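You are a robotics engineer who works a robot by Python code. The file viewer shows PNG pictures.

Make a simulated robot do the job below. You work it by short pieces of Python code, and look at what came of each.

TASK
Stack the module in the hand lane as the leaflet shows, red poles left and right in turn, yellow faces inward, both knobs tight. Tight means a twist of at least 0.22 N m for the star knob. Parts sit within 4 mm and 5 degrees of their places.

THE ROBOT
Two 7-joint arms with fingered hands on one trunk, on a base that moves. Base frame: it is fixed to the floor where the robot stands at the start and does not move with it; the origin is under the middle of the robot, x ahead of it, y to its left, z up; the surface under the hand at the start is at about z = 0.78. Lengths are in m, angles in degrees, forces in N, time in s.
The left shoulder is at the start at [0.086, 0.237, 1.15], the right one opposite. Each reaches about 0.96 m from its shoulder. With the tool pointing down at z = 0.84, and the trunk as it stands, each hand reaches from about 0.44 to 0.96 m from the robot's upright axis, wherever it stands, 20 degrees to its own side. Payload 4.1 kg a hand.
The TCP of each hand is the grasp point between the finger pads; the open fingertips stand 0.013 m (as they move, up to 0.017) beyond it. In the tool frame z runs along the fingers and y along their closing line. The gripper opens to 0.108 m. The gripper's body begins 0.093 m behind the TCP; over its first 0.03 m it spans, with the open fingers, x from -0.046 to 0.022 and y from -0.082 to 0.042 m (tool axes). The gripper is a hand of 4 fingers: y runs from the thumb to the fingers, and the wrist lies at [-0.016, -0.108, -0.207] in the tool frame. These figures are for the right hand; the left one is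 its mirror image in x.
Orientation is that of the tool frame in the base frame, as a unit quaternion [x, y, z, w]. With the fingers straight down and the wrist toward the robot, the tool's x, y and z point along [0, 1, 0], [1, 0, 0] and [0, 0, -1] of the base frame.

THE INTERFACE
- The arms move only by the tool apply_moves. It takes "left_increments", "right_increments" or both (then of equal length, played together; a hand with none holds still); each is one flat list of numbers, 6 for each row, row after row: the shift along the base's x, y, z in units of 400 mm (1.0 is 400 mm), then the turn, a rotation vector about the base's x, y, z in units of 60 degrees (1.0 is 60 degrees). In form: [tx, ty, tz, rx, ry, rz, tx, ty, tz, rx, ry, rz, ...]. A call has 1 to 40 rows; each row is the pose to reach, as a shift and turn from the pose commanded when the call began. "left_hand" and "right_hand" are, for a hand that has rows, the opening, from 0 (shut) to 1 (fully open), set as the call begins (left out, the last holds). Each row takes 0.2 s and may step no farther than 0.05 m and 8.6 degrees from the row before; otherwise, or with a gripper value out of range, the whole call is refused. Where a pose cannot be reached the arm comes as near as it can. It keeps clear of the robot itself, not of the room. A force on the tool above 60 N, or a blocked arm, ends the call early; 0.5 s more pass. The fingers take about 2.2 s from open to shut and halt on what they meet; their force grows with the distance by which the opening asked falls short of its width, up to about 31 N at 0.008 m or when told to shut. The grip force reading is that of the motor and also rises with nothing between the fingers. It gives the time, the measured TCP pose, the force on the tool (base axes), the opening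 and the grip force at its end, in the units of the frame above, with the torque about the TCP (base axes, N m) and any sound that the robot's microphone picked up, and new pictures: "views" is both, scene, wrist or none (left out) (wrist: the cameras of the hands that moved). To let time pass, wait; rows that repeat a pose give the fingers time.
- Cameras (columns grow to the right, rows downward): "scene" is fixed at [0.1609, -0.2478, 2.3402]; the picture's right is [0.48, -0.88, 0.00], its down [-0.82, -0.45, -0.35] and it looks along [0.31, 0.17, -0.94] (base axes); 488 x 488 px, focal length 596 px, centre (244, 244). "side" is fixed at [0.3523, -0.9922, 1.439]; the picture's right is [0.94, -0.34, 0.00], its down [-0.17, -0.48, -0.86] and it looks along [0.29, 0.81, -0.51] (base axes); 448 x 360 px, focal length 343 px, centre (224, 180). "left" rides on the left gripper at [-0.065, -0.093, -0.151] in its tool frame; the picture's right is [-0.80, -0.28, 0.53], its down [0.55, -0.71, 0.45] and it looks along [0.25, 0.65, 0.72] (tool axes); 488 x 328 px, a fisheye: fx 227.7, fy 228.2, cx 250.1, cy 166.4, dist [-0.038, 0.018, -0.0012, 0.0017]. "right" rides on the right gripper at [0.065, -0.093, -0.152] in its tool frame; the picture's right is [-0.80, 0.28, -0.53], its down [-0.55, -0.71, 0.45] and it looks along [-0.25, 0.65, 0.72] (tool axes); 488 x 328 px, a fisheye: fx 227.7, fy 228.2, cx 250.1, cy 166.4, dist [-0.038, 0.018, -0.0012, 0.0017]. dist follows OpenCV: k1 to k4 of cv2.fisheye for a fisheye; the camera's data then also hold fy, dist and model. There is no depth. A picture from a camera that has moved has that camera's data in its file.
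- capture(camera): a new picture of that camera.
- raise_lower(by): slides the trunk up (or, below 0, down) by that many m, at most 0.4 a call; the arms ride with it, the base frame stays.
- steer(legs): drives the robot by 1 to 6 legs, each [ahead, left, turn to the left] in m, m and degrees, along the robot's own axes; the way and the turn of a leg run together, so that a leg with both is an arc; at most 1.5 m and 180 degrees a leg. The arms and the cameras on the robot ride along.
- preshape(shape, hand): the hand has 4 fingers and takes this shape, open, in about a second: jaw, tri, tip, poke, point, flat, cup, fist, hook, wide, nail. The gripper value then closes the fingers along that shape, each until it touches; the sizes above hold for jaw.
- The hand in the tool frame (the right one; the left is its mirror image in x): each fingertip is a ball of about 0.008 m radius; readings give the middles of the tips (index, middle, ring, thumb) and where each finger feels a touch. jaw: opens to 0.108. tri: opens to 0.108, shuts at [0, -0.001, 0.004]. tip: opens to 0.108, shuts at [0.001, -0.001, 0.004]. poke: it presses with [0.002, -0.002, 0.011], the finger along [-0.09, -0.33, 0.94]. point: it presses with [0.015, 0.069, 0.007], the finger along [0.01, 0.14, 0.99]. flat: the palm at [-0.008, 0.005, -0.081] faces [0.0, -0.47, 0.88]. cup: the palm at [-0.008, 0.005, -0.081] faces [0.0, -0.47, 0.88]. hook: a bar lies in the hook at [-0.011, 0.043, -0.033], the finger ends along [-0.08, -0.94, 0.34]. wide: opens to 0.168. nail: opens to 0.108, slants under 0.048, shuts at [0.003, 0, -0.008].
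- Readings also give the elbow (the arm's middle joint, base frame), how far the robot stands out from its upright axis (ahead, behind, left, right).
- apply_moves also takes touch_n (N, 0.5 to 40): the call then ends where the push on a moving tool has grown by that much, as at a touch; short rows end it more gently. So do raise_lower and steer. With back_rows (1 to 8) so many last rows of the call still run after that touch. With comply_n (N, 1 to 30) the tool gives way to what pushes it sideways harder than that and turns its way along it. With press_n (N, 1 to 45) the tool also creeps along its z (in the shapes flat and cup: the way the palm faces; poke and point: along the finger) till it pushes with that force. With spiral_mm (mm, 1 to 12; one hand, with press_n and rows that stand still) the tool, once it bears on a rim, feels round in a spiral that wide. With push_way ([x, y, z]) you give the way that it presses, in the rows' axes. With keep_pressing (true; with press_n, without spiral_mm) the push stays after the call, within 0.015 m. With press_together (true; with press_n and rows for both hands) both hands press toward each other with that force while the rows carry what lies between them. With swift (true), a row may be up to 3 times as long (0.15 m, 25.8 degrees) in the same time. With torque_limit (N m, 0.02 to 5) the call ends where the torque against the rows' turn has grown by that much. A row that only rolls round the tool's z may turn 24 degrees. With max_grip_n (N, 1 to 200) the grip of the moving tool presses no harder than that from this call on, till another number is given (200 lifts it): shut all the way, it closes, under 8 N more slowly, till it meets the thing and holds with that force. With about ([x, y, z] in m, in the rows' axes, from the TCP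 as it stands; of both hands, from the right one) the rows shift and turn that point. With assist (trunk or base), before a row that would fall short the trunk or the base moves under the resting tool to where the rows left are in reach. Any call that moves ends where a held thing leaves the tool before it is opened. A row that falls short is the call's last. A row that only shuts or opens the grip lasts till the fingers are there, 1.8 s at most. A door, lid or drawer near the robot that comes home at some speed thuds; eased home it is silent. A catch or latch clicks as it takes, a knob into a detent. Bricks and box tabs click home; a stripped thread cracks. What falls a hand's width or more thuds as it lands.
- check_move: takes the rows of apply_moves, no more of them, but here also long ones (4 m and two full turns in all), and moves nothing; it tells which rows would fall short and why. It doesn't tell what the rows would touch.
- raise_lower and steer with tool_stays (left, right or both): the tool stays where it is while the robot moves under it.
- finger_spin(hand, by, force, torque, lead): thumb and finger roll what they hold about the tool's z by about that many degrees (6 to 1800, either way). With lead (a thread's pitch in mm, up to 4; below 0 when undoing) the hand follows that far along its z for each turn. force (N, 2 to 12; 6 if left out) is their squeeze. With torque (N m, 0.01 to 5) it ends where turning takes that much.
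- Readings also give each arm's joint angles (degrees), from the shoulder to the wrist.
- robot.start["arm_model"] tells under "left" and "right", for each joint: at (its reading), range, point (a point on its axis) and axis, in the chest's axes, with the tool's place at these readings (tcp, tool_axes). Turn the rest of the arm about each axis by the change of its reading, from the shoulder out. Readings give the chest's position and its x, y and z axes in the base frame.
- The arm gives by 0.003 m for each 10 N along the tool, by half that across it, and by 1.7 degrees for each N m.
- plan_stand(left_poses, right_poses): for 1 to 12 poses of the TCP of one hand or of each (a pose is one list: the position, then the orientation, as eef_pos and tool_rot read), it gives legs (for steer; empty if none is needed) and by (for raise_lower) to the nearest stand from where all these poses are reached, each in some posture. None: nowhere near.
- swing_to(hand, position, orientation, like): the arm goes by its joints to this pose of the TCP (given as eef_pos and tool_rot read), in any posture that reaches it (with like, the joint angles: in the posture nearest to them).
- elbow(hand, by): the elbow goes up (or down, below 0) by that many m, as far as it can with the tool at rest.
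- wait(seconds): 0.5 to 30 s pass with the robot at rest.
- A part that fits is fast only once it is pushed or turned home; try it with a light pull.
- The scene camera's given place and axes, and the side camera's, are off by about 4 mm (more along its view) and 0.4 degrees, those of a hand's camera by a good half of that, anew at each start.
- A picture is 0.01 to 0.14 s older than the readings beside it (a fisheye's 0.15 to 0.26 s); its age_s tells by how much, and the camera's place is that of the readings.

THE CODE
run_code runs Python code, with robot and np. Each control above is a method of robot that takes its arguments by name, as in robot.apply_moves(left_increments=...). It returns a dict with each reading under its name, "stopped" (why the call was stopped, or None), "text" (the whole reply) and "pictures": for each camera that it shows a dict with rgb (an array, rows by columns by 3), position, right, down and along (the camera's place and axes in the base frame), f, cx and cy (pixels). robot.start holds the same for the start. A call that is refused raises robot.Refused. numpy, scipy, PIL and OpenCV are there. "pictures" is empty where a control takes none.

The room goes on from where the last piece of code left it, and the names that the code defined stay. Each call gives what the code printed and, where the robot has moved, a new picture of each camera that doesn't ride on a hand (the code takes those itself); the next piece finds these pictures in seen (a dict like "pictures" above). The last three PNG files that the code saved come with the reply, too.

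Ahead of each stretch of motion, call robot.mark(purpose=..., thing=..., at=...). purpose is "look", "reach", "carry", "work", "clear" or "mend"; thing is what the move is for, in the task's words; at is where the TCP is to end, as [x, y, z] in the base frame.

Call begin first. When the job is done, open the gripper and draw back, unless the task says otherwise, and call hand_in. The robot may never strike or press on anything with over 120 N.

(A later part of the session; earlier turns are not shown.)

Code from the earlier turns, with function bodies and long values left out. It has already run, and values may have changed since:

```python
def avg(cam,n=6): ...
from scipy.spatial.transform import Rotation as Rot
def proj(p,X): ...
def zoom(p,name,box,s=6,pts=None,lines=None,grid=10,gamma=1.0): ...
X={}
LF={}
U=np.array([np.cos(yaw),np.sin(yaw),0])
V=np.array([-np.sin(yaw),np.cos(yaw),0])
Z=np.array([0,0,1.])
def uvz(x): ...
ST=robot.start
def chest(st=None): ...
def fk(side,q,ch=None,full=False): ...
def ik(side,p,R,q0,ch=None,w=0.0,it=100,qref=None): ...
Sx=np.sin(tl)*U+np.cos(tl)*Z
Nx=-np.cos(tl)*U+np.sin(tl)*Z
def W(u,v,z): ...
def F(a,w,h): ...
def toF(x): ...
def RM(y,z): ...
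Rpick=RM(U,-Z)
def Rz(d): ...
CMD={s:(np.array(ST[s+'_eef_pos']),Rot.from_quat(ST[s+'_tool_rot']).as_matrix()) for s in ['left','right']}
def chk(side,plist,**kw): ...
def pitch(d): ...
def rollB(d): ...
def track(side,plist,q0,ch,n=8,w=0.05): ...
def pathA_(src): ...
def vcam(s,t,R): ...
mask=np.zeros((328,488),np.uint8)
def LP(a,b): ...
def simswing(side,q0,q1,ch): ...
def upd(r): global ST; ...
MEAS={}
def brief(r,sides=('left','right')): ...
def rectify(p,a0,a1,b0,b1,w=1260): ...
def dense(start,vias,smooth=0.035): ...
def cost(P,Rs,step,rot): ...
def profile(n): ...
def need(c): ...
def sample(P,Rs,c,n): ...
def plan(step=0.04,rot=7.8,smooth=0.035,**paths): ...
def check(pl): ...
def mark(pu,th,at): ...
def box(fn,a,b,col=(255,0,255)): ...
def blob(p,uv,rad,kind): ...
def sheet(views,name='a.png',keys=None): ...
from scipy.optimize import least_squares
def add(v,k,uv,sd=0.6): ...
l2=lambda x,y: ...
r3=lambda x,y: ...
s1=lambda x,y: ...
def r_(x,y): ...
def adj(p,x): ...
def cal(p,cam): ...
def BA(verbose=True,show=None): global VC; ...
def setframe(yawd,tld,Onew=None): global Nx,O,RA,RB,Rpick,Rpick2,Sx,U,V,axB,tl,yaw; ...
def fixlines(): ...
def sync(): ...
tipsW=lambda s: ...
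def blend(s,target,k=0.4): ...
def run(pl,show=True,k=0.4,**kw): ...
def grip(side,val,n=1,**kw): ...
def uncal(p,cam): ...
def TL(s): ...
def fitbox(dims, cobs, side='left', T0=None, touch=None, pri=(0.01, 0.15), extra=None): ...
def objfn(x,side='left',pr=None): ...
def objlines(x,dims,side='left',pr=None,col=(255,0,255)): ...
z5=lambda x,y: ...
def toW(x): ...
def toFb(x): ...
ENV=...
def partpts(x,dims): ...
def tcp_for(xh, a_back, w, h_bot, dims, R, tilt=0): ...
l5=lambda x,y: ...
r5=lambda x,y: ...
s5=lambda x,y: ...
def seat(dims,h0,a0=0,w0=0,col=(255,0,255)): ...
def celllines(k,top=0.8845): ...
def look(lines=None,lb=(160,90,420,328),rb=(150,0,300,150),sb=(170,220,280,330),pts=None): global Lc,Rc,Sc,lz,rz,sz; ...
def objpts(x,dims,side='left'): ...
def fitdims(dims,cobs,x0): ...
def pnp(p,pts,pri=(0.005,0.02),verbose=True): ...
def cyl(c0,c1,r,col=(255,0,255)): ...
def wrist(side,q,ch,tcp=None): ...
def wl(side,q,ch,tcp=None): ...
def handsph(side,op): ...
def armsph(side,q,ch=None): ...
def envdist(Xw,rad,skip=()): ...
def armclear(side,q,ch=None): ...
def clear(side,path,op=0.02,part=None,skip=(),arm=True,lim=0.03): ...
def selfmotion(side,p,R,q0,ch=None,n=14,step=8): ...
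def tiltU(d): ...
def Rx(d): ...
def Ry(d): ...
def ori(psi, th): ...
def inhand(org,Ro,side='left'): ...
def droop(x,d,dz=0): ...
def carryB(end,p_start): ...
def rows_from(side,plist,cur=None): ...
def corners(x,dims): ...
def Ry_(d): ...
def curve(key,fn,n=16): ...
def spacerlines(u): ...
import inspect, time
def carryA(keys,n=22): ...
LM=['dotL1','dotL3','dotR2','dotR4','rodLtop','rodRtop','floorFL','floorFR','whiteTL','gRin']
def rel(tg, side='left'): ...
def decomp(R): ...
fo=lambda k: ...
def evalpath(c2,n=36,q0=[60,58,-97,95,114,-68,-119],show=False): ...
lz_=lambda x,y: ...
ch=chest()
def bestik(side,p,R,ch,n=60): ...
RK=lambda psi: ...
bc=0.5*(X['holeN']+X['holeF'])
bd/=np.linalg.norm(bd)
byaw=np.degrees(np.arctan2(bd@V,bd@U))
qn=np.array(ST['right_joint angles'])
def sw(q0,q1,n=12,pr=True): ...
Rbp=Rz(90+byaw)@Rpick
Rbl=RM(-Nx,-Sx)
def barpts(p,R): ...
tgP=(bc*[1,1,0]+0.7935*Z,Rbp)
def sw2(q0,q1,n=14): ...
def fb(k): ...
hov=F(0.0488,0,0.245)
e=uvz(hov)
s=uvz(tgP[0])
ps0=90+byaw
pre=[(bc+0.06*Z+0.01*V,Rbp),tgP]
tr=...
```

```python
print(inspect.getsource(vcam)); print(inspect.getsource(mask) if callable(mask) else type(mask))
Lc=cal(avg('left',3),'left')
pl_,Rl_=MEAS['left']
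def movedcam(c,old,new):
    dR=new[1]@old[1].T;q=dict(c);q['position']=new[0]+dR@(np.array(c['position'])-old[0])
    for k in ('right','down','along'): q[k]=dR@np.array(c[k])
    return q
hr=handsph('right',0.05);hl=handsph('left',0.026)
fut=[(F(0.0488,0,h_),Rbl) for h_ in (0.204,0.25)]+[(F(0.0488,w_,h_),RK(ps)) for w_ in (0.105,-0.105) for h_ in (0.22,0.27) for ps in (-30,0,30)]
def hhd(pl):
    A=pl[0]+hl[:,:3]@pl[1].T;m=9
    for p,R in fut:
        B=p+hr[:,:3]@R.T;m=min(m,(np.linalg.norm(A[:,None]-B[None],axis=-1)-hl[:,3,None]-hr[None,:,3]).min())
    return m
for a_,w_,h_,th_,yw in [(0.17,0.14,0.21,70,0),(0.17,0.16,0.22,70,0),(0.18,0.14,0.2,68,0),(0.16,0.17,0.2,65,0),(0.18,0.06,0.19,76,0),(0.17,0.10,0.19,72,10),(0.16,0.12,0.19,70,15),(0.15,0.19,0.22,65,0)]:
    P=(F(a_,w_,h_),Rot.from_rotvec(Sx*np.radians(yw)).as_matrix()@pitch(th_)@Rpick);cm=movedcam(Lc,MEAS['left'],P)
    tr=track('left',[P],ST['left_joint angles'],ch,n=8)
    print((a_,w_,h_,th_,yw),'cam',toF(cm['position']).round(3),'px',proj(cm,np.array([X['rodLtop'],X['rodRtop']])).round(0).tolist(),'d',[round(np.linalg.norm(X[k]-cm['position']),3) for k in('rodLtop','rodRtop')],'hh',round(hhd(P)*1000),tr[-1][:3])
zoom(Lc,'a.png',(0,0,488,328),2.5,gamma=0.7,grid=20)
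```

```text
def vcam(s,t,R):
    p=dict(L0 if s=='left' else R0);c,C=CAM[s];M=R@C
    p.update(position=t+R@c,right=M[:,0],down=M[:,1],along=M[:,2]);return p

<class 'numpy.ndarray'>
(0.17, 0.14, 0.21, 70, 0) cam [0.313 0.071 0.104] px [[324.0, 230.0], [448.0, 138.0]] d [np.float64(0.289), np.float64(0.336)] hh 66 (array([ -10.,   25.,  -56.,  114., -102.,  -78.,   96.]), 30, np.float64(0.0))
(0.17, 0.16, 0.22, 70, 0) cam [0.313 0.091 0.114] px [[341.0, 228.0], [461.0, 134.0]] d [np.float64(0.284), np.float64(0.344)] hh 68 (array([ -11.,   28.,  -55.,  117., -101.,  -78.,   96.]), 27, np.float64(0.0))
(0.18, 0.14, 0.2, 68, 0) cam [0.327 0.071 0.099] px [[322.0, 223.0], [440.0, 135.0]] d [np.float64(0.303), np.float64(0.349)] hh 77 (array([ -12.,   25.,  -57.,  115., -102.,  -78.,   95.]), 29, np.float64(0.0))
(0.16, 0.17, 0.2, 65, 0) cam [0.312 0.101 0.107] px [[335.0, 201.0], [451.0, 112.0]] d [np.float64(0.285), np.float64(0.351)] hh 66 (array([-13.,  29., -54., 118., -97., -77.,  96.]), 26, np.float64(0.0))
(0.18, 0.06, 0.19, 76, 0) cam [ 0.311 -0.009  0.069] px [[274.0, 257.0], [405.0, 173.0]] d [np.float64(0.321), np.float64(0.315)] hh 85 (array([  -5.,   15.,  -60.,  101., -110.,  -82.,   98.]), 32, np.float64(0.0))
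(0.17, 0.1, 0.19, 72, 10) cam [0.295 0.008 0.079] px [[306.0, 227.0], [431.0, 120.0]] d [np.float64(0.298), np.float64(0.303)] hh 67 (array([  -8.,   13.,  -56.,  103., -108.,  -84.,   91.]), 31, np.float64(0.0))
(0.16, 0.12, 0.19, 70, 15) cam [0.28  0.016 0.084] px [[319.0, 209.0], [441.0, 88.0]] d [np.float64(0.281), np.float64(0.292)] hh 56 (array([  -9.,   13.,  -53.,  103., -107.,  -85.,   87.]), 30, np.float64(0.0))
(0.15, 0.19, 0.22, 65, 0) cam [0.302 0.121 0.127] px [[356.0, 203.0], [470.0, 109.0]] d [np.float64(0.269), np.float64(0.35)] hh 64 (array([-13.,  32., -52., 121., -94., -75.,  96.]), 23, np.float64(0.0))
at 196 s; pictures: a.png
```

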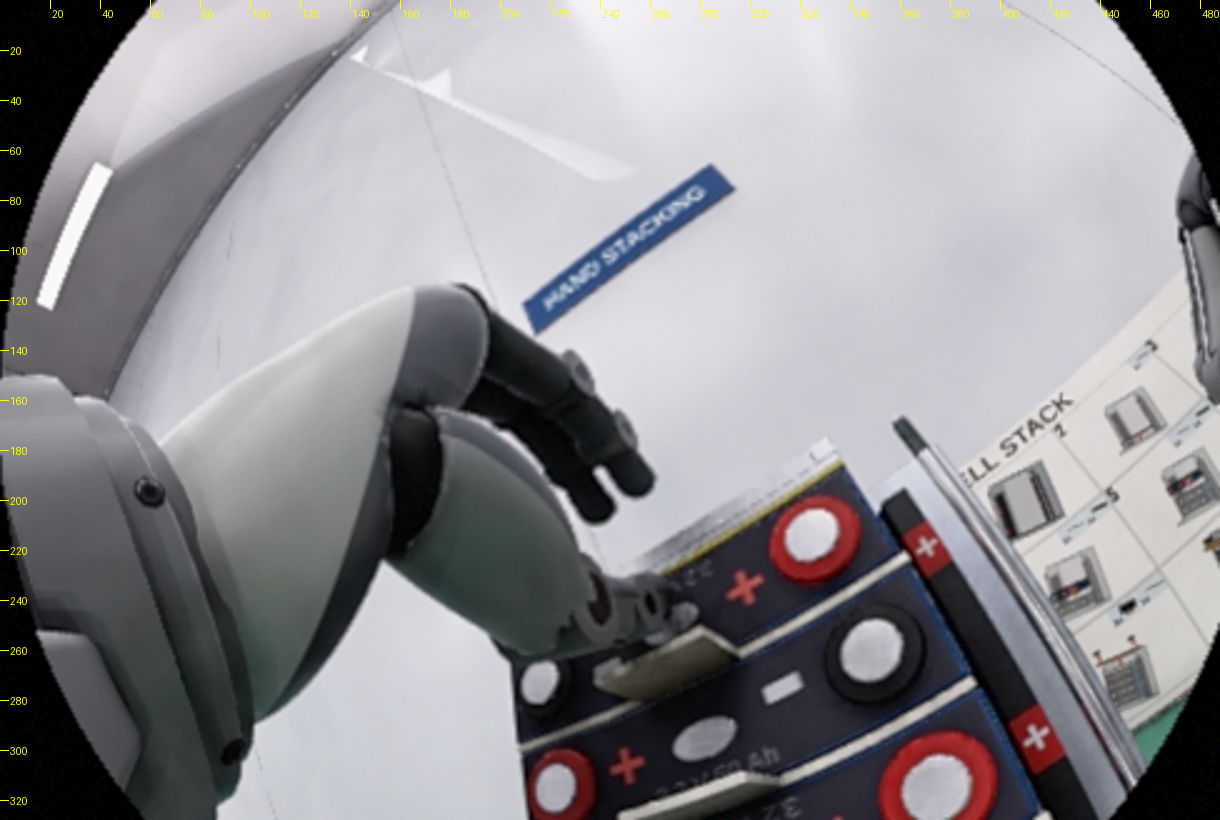

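```python
from scipy.ndimage import map_coordinates
Dc=cal(avg('side',10),'side')
def samp(c,P):
    q=proj(c,P)-0.5;return np.stack([map_coordinates(c['rgb'][...,i].astype(float),[q[:,1],q[:,0]],order=3) for i in range(3)],1)
bn=np.cross(Z,bd)
for z in np.arange(0.802,0.772,-0.001):
    P=np.array([bc*[1,1,0]+t*bd-0.018*bn+z*Z for t in np.linspace(-0.11,0.11,120)]);print(round(z,4),samp(Dc,P).mean(0).round(0))
print('far edge')
for y in np.arange(0.012,0.026,0.001):
    P=np.array([bc*[1,1,0]+t*bd+y*bn+0.7942*Z for t in np.linspace(-0.11,0.11,120)]);print(round(y,4),samp(Dc,P).mean(0).round(0))
zoom(Dc,'a.png',(245,268,320,330),14,gamma=0.5)
for k in ['rackFL','rackFR','trayFL','boltFL','boltFR']: print(k,uvz(X[k]))
```

```text
0.802 [192. 131.  42.]
0.801 [193. 132.  44.]
0.8 [194. 135.  48.]
0.799 [194. 136.  52.]
0.798 [192. 135.  54.]
0.797 [185. 131.  53.]
0.796 [173. 121.  46.]
0.795 [155. 106.  36.]
0.794 [134.  89.  24.]
0.793 [113.  71.  12.]
0.792 [94. 55.  4.]
0.791 [79. 43. -1.]
0.79 [68. 36. -2.]
0.789 [60. 32. -2.]
0.788 [56. 31. -0.]
0.787 [53. 32.  2.]
0.786 [51. 33.  4.]
0.785 [49. 35.  7.]
0.784 [46. 37. 11.]
0.783 [44. 40. 16.]
0.782 [41. 42. 21.]
0.781 [39. 46. 26.]
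0.78 [38. 50. 31.]
0.779 [37. 54. 36.]
0.778 [36. 58. 42.]
0.777 [36. 63. 46.]
0.776 [36. 67. 51.]
0.775 [36. 70. 54.]
0.774 [36. 73. 57.]
0.773 [36. 75. 59.]
0.772 [36. 77. 60.]
far edge
0.012 [190. 132.  49.]
0.013 [188. 134.  53.]
0.014 [186. 135.  58.]
0.015 [181. 135.  63.]
0.016 [173. 134.  67.]
0.017 [161. 130.  68.]
0.018 [147. 123.  67.]
0.019 [130. 115.  65.]
0.02 [113. 108.  63.]
0.021 [ 97. 101.  62.]
0.022 [83. 96. 62.]
0.023 [73. 94. 63.]
0.024 [65. 94. 66.]
0.025 [60. 95. 69.]
rackFL [0.4339 0.2891 0.7816]
rackFR [0.4365 0.1102 0.7837]
trayFL [0.8347 0.3038 0.7773]
boltFL [0.536  0.0446 0.7942]
boltFR [ 0.5356 -0.2109  0.7944]
at 196 s; pictures: a.png
```

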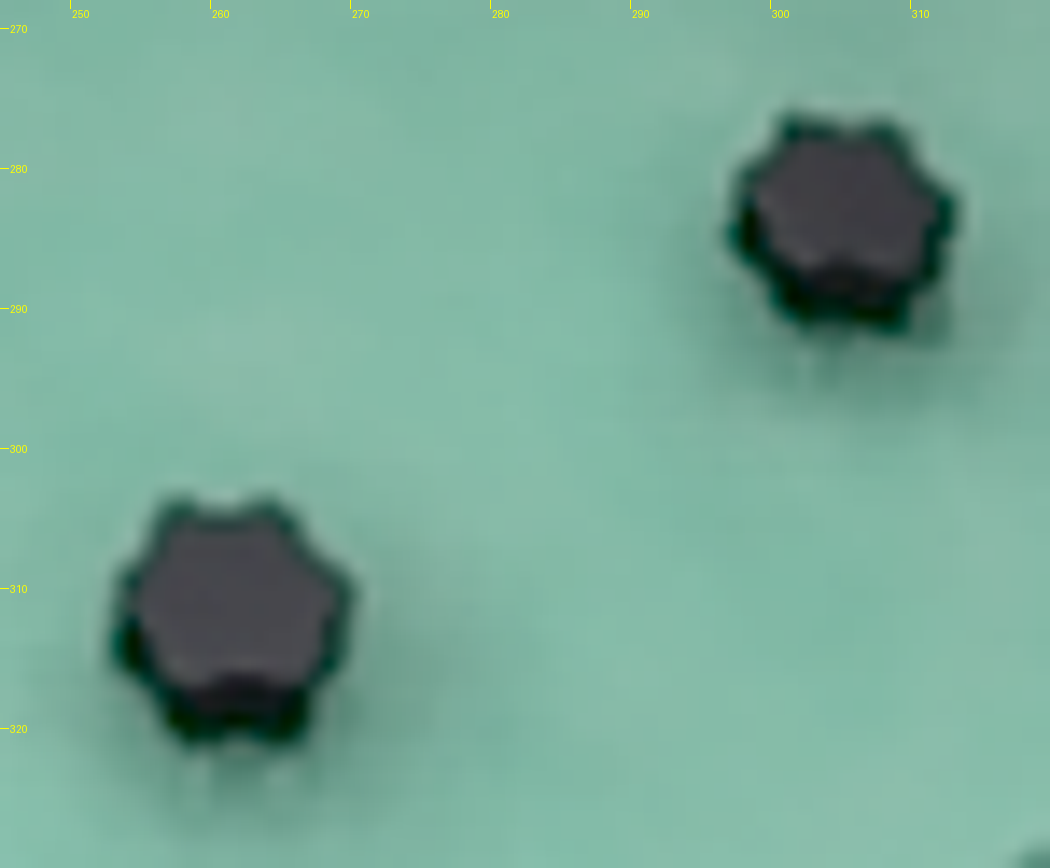

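```python
obsL=(F(0.165,0.09,0.185),Rot.from_rotvec(Sx*np.radians(8)).as_matrix()@pitch(74)@Rpick)
p,R=CMD['left']
pthL=[(p+0.03*Nx+0.003*V+0.002*Sx,R),obsL]
preB=(bc*[1,1,0]+0.835*Z+0.002*bn,Rbp)
print(clear('left',pthL,op=0.026,lim=0.03),hhd(obsL))
print(clear('right',[preB],op=0.065,lim=0.04))
pl=plan(left=pthL,right=[preB],step=0.03,rot=5,smooth=0.015);ck=check(pl);print(len(pl['left']),ck);assert 'every row' in ck
mark('reach','bar',preB[0])
r=upd(robot.preshape(shape='tri',hand='right'));brief(r,['right'])
r=run(pl,right_hand=0.58)
print([uvz(t).round(4) for t in tipsW('right')])
Lc=cal(avg('left',5),'left');Rc=cal(avg('right',5),'right')
def barlines(c,d,n,top,t=0.012):
    zz=np.cross(d,n)
    return box(lambda a,b,h:c+a*d+b*n+h*zz,(-0.126,-0.018,-t),(0.126,0.018,0))
zoom(Rc,'b.png',(40,100,420,328),3.5,gamma=0.8,lines=barlines(bc,bd,bn,0),pts=np.array([X['holeN'],X['holeF']]))
zoom(Lc,'a.png',(260,80,488,328),5,gamma=0.7,pts=np.array([X[k] for k in LM]))
```

```text
{'hand-stack': (-0.9, 0.0), 'hand-tab3': (3.6, 0.0), 'q_end': [-6.0, 14.0, -57.0, 100.0, -109.0, -85.0, 94.0], 'minmargin': 30} 0.06684396971668753
{'hand-bar': (31.8, 1.0), 'q_end': [69.0, 40.0, -138.0, 57.0, 11.0, 49.0, 36.0], 'minmargin': 9}
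5 every row is in reach
t 196.7 stopped None base [0.0745, 0.0692, -10.0] chest [0.0769, 0.0679, 1.3971]
  right uvz [ 0.5371 -0.3362  0.9257] F [ 0.0874 -0.2533  0.064 ] force [0.4, -0.7, 0.4] tq [0.0, 0.02, -0.04] w 0.1039 gf 0.0 q [77.9, 51.5, -134.1, 85.7, 19.4, 34.1, 36.2]
  extra {'left_touch': [None, None, None, [-0.0028, -0.0249, 0.0133]]}
t 198.3 stopped None base [0.0745, 0.0691, -10.0] chest [0.0783, 0.0681, 1.3973]
  left uvz [0.5165 0.0083 1.0672] F [0.1652 0.0912 0.1839] force [-0.3, 0.7, -0.5] tq [-0.03, 0.0, 0.02] w 0.0275 gf 0.0 q [-6.0, 14.5, -58.1, 100.6, -108.9, -86.2, 93.2]
  right uvz [ 0.538  -0.3982  0.8349] F [ 0.0486 -0.3153 -0.0181] force [0.1, -0.5, 1.3] tq [0.02, 0.01, -0.02] w 0.0623 gf 0.1 q [65.7, 42.1, -129.0, 55.5, -0.9, 49.7, 41.7]
  extra {"left joints allow a turn about the tool's z of": [180.0, -70.0], "right joints allow a turn about the tool's z of": [240.0, -240.0]}
  err left [-0.9  1.  -0.9] [-0.02  0.05  0.14]
  err right [ 0.9 -0.9 -0.1] [0.21 0.36 0.15]
[array([ 0.5317, -0.3585,  0.8309]), array([ 0.5496, -0.3595,  0.8302]), array([ 0.5647, -0.4077,  0.8948]), array([ 0.5398, -0.436 ,  0.8311])]
at 198 s; pictures: scene, side, b.png, a.png
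```

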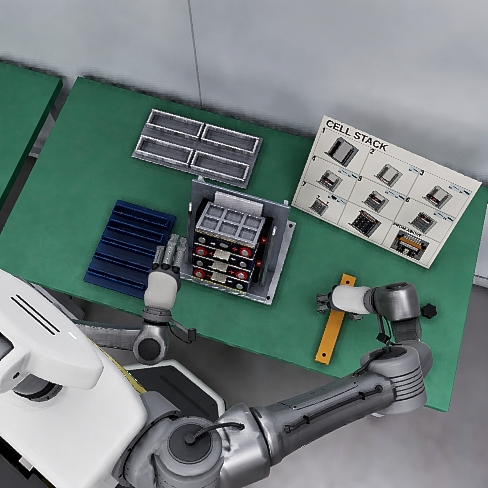

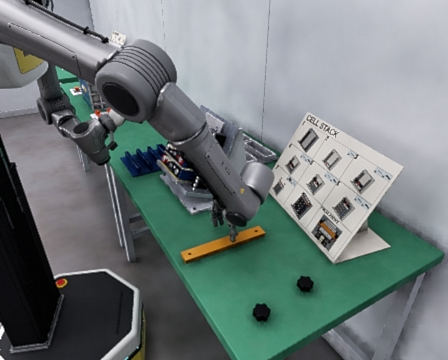

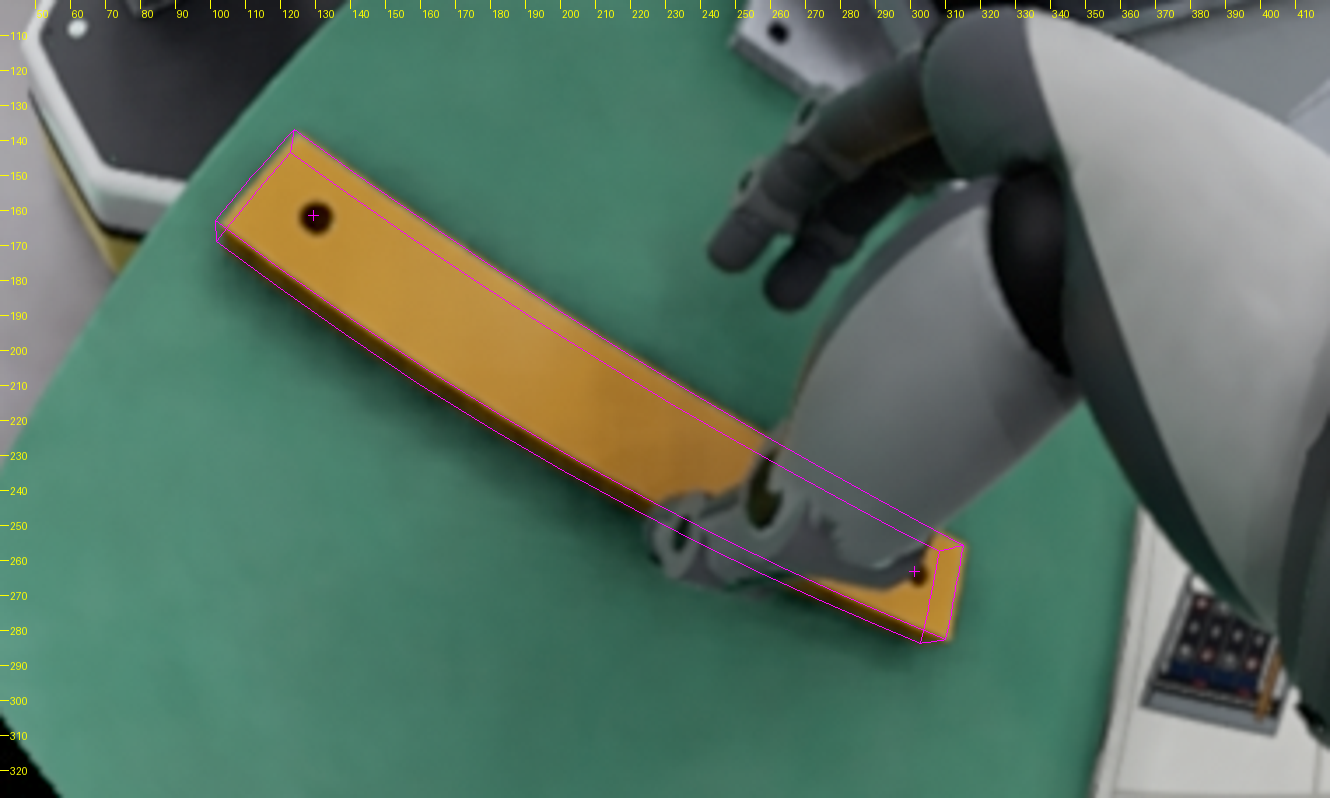

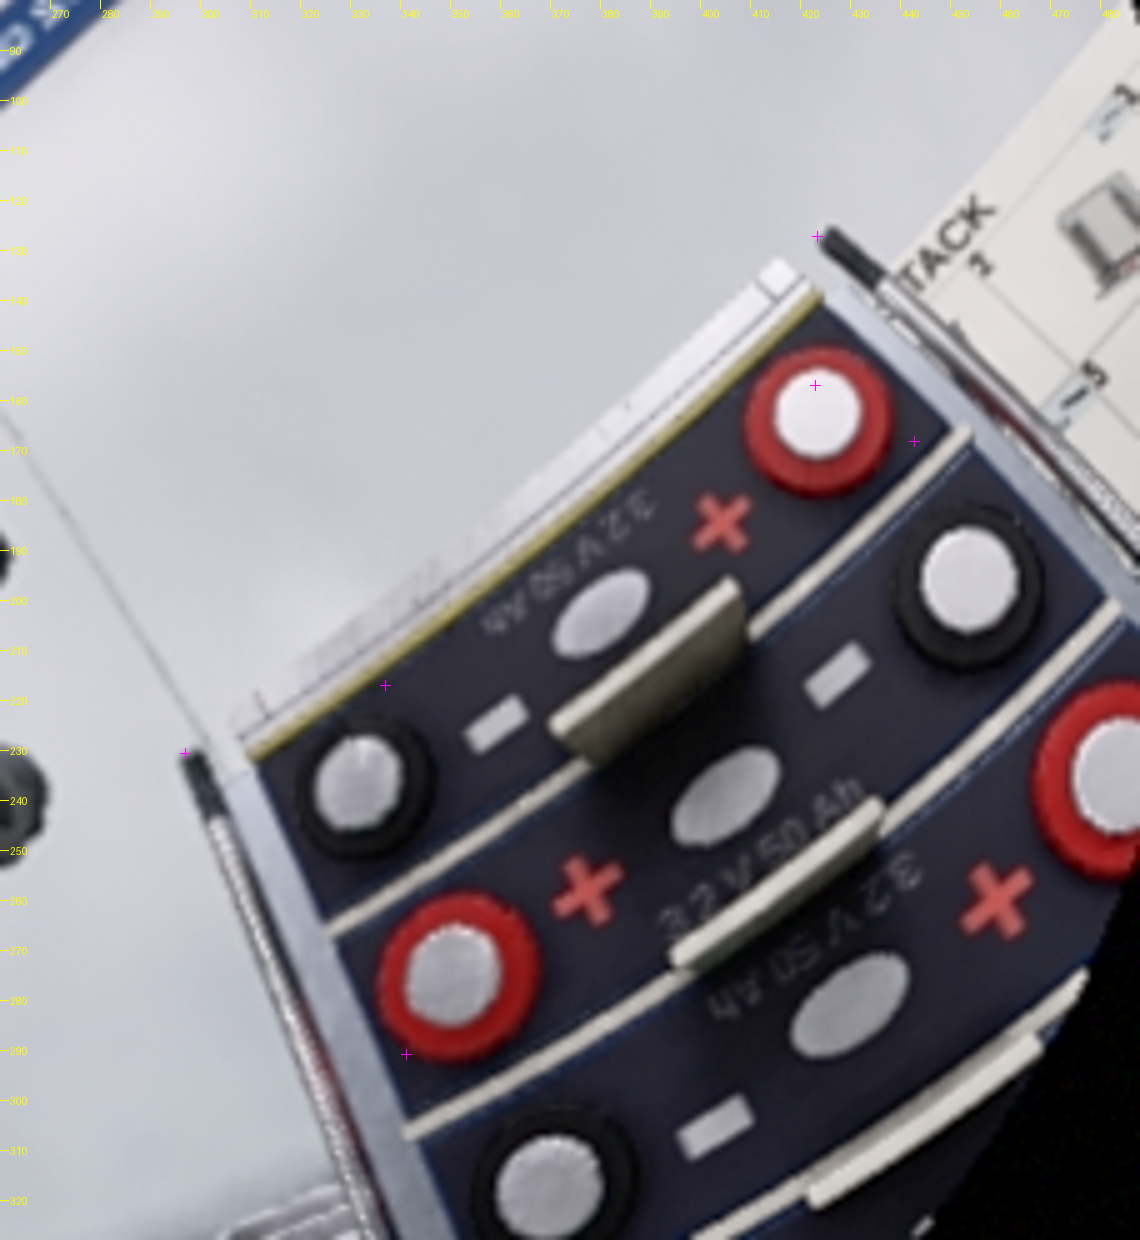

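```python
Lobs=Lc
tg=W(0.5381,-0.3993,0.791)+0.0025*bn
mark('reach','bar',tg+0.003*Z)
pm=MEAS['right'][0];p,R=CMD['right']
c1=rel((tg,Rbp),'right')
zs=[0.35,0.65,0.8,0.87,0.93,1.0]
rows=[(np.r_[c1[0][:2],p[2]+(c1[0][2]-p[2])*f],c1[1]) for f in zs]
r=run({'right':rows[:2]})
r=run({'right':rows[2:]},touch_n=2.5)
print(r.get('right_touch'),[uvz(t).round(4) for t in tipsW('right')])
Rc=cal(avg('right',5),'right')
zoom(Rc,'b.png',(40,80,420,328),3.5,gamma=0.8,lines=barlines(bc,bd,bn,0),pts=np.array([X['holeN'],X['holeF']]))
```

```text
t 199.2 stopped None base [0.0745, 0.0692, -10.0] chest [0.0784, 0.0683, 1.3973]
  right uvz [ 0.5384 -0.3974  0.806 ] F [ 0.0362 -0.3145 -0.0442] force [-0.8, -0.1, -0.2] tq [0.01, 0.04, -0.01] w 0.0626 gf 0.0 q [62.2, 39.0, -128.4, 49.7, 0.2, 50.5, 40.0]
  extra {"right joints allow a turn about the tool's z of": [260.0, -240.0]}
  err right [ 0.8 -1.1 -0.4] [ 0.02 -0.02  0.13]
t 200.9 stopped stopped in row 4 (right hand): the force on the tool changed by as much as was asked; the commanded pose now lies on the row's line, as far along as the tool got base [0.0745, 0.0691, -10.0] chest [0.0792, 0.0685, 1.3962]
  right uvz [ 0.5379 -0.3958  0.7924] F [ 0.031  -0.313  -0.0568] force [0.5, 0.7, -0.6] tq [0.04, -0.02, 0.01] w 0.0626 gf 0.0 q [59.2, 37.9, -124.2, 45.7, -4.2, 52.0, 41.6]
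  extra {"right joints allow a turn about the tool's z of": [260.0, -40.0], 'stopped in row 4 (right hand)': "the force on the tool changed by as much as was asked; the commanded pose now lies on the row's line, as far along as the tool got"}
  err right [-0.   0.3  1.3] [-0.09 -0.03  0.13]
None [array([ 0.5317, -0.3562,  0.788 ]), array([ 0.5496, -0.3571,  0.7875]), array([ 0.5645, -0.4053,  0.8525]), array([ 0.5396, -0.4352,  0.7899])]
at 201 s; pictures: scene, side, b.png
```

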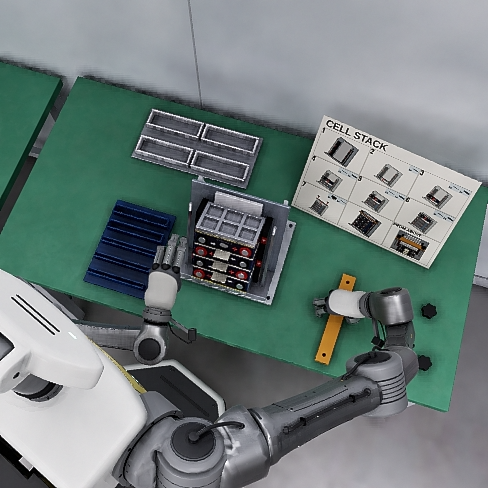

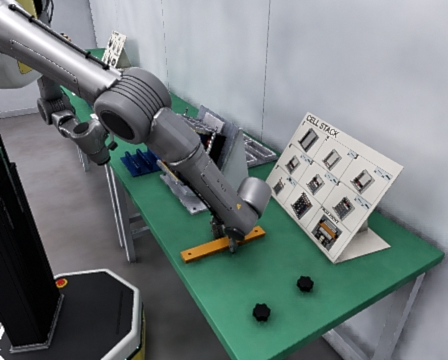

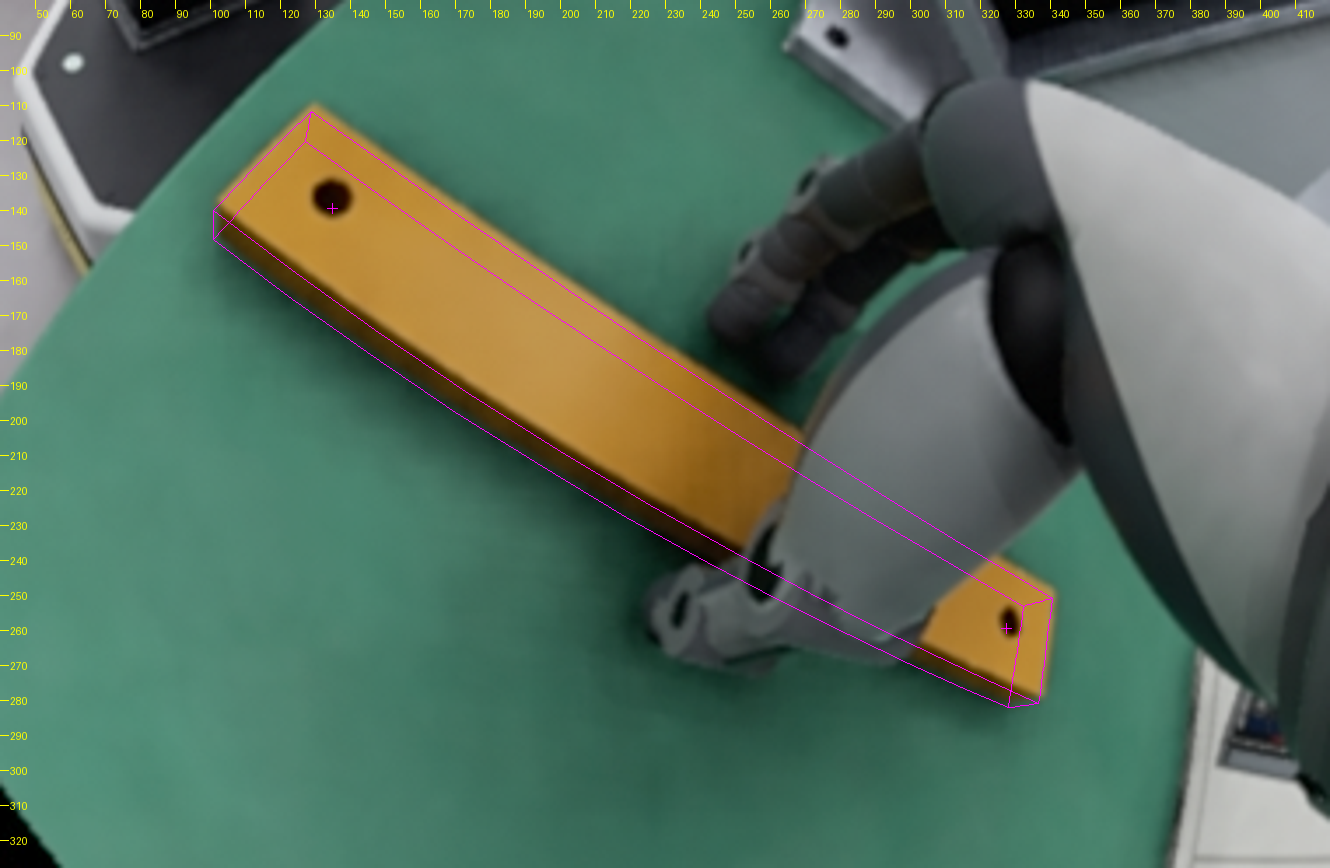

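```python
mark('carry','bar',hov)
r=grip('right',0.265)
print(r.get('right_touch'))
Rc=cal(avg('right',5),'right')
zoom(Rc,'b.png',(90,95,360,295),5,gamma=0.8)
```

```text
t 202.5 stopped None base [0.0745, 0.0692, -10.0] chest [0.0791, 0.0685, 1.3962]
  right uvz [ 0.5377 -0.3957  0.7921] F [ 0.031  -0.3128 -0.0572] force [0.1, -0.8, -0.2] tq [0.01, 0.01, -0.08] w 0.0286 gf 13.5 q [59.1, 37.9, -124.2, 45.5, -4.1, 52.0, 41.6]
  extra {'left_mean force': [-0.12, -0.08, 0.08], 'right_mean force': [0.1, -0.27, 0.48], 'right_touch': [[0.0108, 0.0182, 0.0041], [-0.0095, 0.018, 0.0044], None, [-0.0008, -0.0183, 0.0034]], "right joints allow a turn about the tool's z of": [260.0, -40.0]}
  tips [[0.0102, 0.0229, 0.0036], [-0.0089, 0.0227, 0.0042], [-0.0263, -0.007, -0.0657], [-0.0012, -0.024, 0.0022]]
[[0.0108, 0.0182, 0.0041], [-0.0095, 0.018, 0.0044], None, [-0.0008, -0.0183, 0.0034]]
at 203 s; pictures: scene, side, b.png
```

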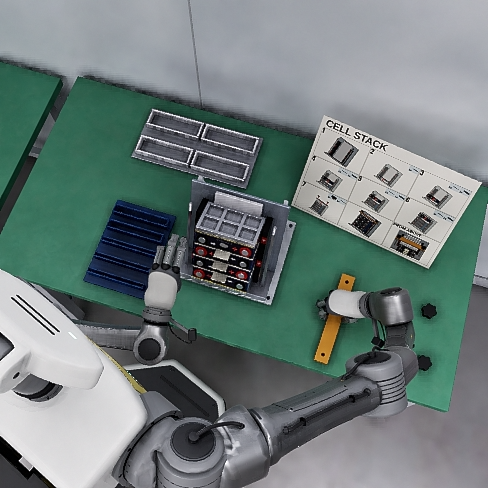

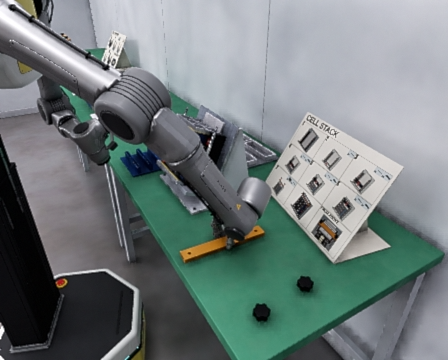

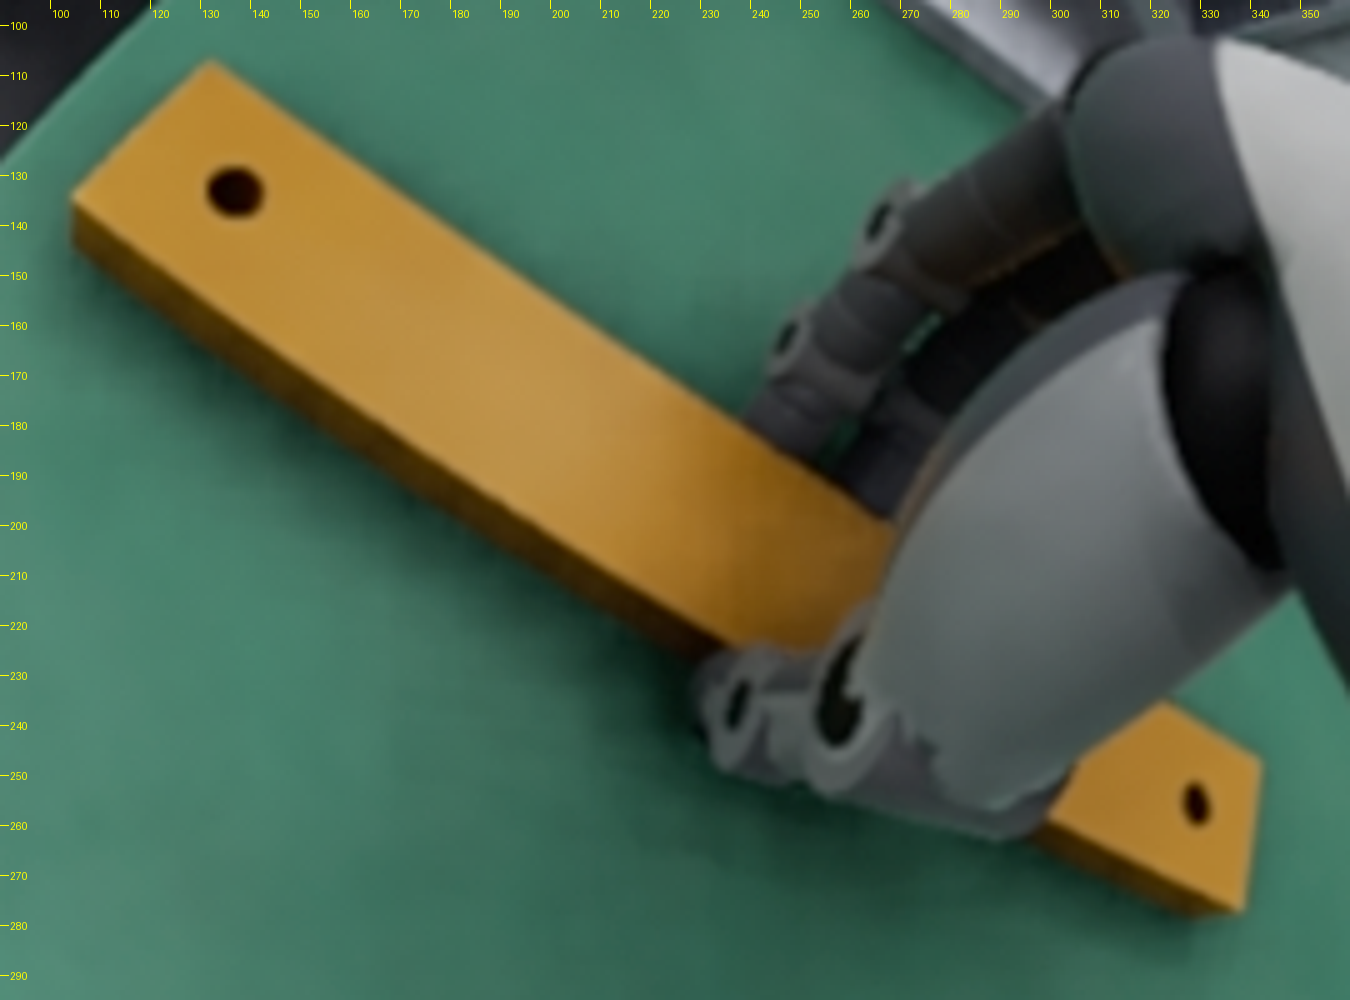

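```python
BL_=0.1255;HP=0.1053
def barworld(x,pr,c): return pr[0]+pr[1]@(x[:3]+Rot.from_rotvec(x[3:]).apply(c))
def fitbar(obs,pr,x0=None,pri=(0.01,0.1),extra=None,verbose=True):
    # bar frame as the tool: x length, y width, z down; origin top centre. obs: (cam,(x,y,z),u,v)
    x0=np.zeros(6) if x0 is None else x0
    def f(x):
        e=np.concatenate([(proj(c,barworld(x,pr,np.array(b)))[0]-[u,v])/0.4 for c,b,u,v in obs])
        if extra: e=np.r_[e,extra(x)]
        return np.r_[e,(x[:3]-x0[:3])/pri[0],(x[3:]-x0[3:])/pri[1]]
    s=least_squares(f,x0,x_scale=0.001);sd=np.sqrt(np.diag(np.linalg.inv(s.jac.T@s.jac)))
    if verbose: print('bar in hand mm',(s.x[:3]*1000).round(1),'deg',np.degrees(s.x[3:]).round(2),'sd',(sd[:3]*1000).round(1),np.degrees(sd[3:]).round(2),'res px',(s.fun[:-6]*0.4).round(1))
    return s.x
bz=lambda x,y:(90+x/5,95+y/5)
ob=[(Rc,(HP,0,0),*bz(235.5,192)),(Rc,(-HP,0,0),*bz(1197,803.5)),(Rc,(BL_,0.018,0),*bz(211,57)),(Rc,(BL_,-0.018,0),*bz(70,196)),(Rc,(BL_,-0.018,0.012),*bz(72,243)),(Rc,(-BL_,0.018,0),*bz(1264,760)),(Rc,(-BL_,-0.018,0),*bz(1246,913))]
xb=fitbar(ob,MEAS['right'])
ENV.pop('bar',None)
def bar_tcp(xb,a,w,hb):
    org=F(a,w,hb+0.012);Rt=Rbl@Rot.from_rotvec(xb[3:]).as_matrix().T;return org-Rt@xb[:3],Rt
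hovB=bar_tcp(xb,0.0492,0,0.232);print(toF(hovB[0]))
s=uvz(MEAS['right'][0]);e=uvz(hovB[0])
hl=handsph('left',0.026);A=MEAS['left'][0]+hl[:,:3]@MEAS['left'][1].T
for lean,side_,um in [(-18,8,0.61),(-15,6,0.61),(-18,8,0.63),(-22,10,0.61),(-18,0,0.62)]:
    c=[[*s,ps0,0,0],[s[0],s[1],0.85,ps0,0,0],[0.56,-0.37,1.03,72,lean*0.67,side_*0.75],[um,-0.27,1.135,45,lean,side_],[0.655,-0.14,1.14,15,5,side_/2],[0.657,-0.086,1.102,0,24.7,0],[*e,0,24.7,0]]
    pb=curve(c,fb,36);pb[-1]=hovB
    tr=track('right',pb,ST['right_joint angles'],chest(),n=2)
    cl={}
    for p,R in pb[3:]:
        B=barpts(p,R);d=envdist(B,0,skip=('table',));d['lefthand']=np.linalg.norm(B[:,None]-A[None],axis=-1)-hl[:,3]
        for k in d: cl[k]=min(cl.get(k,9),d[k].min())
    pl=plan(right=pb,step=0.036,rot=6,smooth=0.005)
    print(lean,side_,um,min(t[1] for t in tr),max(t[2] for t in tr),tr[-1][0],{k:round(v*1000) for k,v in cl.items() if v<0.05},len(pl['right']),check(pl))
```

```text
bar in hand mm [ 1.9  0.5 -4.9] deg [-1.06 -0.26  0.32] sd [0.5 0.3 0.5] [0.82 0.42 0.25] res px [ 0.2  0.1  0.4  0.  -0.1  0.3  0.1  0.3 -0.3 -0.7  0.1  0.2 -0.4 -0.3]
[ 0.0498 -0.0019  0.2392]
-18 8 0.61 8 0.0 [ 108.   20. -119.   98.   92.  -40.   77.] {'back': 43, 'white': 35, 'gL': 36, 'gR': 35, 'rodL': 12, 'rodR': 11, 'stack': 35, 'gusL3': 36, 'gusR3': 35} 26 every row is in reach
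-15 6 0.61 0 0.193 [ 125.    4. -147.   89.   10.   18.  172.] {'back': 43, 'white': 35, 'gL': 36, 'gR': 35, 'rodL': 12, 'rodR': 11, 'stack': 35, 'gusL3': 36, 'gusR3': 35} 25 every row is in reach
-18 8 0.63 7 0.0 [ 109.   20. -120.   98.   92.  -39.   77.] {'back': 43, 'white': 35, 'gL': 36, 'gR': 35, 'rodL': 12, 'rodR': 11, 'stack': 35, 'gusL3': 36, 'gusR3': 35} 26 every row is in reach
-22 10 0.61 20 0.0 [ 105.   22. -115.   99.   89.  -44.   77.] {'back': 43, 'white': 35, 'gL': 36, 'gR': 35, 'rodL': 12, 'rodR': 11, 'stack': 35, 'gusL3': 36, 'gusR3': 35} 26 every row is in reach
-18 0 0.62 5 0.0 [ 109.   19. -120.   98.   93.  -39.   77.] {'back': 43, 'white': 35, 'gL': 36, 'gR': 35, 'rodL': 12, 'rodR': 11, 'stack': 35, 'gusL3': 36, 'gusR3': 35} 25 every row is in reach
at 203 s; pictures: scene, side
```

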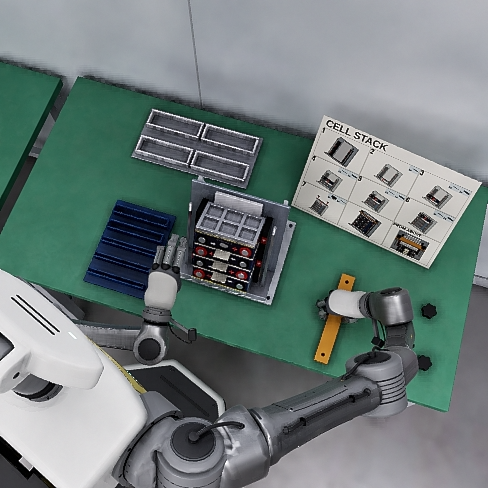

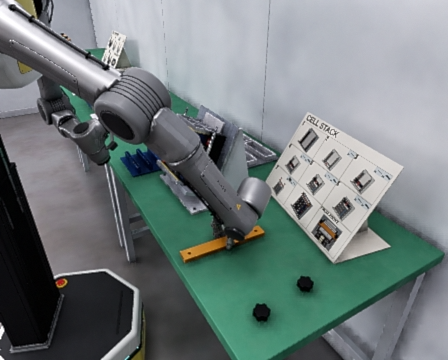

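```python
lean,side_,um=-22,10,0.61
c=[[*s,ps0,0,0],[s[0],s[1],0.85,ps0,0,0],[0.56,-0.37,1.03,72,lean*0.67,side_*0.75],[um,-0.27,1.135,45,lean,side_],[0.655,-0.14,1.14,15,5,side_/2],[0.657,-0.086,1.104,0,24.7,0],[*e,0,24.7,0]]
pb=curve(c,fb,36);pb[-1]=hovB
pl=plan(right=pb,step=0.034,rot=6,smooth=0.005);ck=check(pl);print(len(pl['right']),ck);assert 'every row' in ck
mark('carry','bar',hovB[0])
r=run(pl,right_hand=0.22)
print(r.get('right_touch'),r['right_fingertips'])
Lc=cal(avg('left',5),'left');Rc=cal(avg('right',5),'right')
def barL(xb,t=0.0135,pr=None):
    pr=pr or MEAS['right'];return box(lambda a,b,c:barworld(xb,pr,np.array([a,b,c])),(-BL_,-0.018,0),(BL_,0.018,t))
zoom(Rc,'b.png',(90,95,380,328),5,gamma=0.7,lines=barL(xb),pts=np.array([X[k] for k in LM]))
zoom(Lc,'a.png',(250,70,470,280),6,gamma=0.7,lines=barL(xb),pts=np.array([X[k] for k in LM]))
```

```text
27 every row is in reach
t 209.2 stopped None base [0.0745, 0.0692, -10.0] chest [0.08, 0.0708, 1.3974]
  right uvz [ 0.6449 -0.0855  1.0711] F [ 0.0502 -0.0026  0.2411] force [-0.9, 0.2, -2.5] tq [-0.01, -0.03, 0.01] w 0.0287 gf 18.9 q [103.3, 23.0, -111.9, 99.4, 87.1, -47.5, 77.1]
  extra {'right_touch': [[0.0095, 0.0171, 0.0037], [-0.0091, 0.0175, 0.0037], None, [-0.0013, -0.0188, 0.0021]], "right joints allow a turn about the tool's z of": [110.0, -110.0]}
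  err right [ 0.6 -0.6  2. ] [-0.4   0.28 -0.17]
[[0.0095, 0.0171, 0.0037], [-0.0091, 0.0175, 0.0037], None, [-0.0013, -0.0188, 0.0021]] [[0.0093, 0.022, 0.0044], [-0.0088, 0.0221, 0.0045], [-0.0276, -0.0047, -0.0719], [-0.0015, -0.0243, 0.0034]]
at 209 s; pictures: scene, side, b.png, a.png
```

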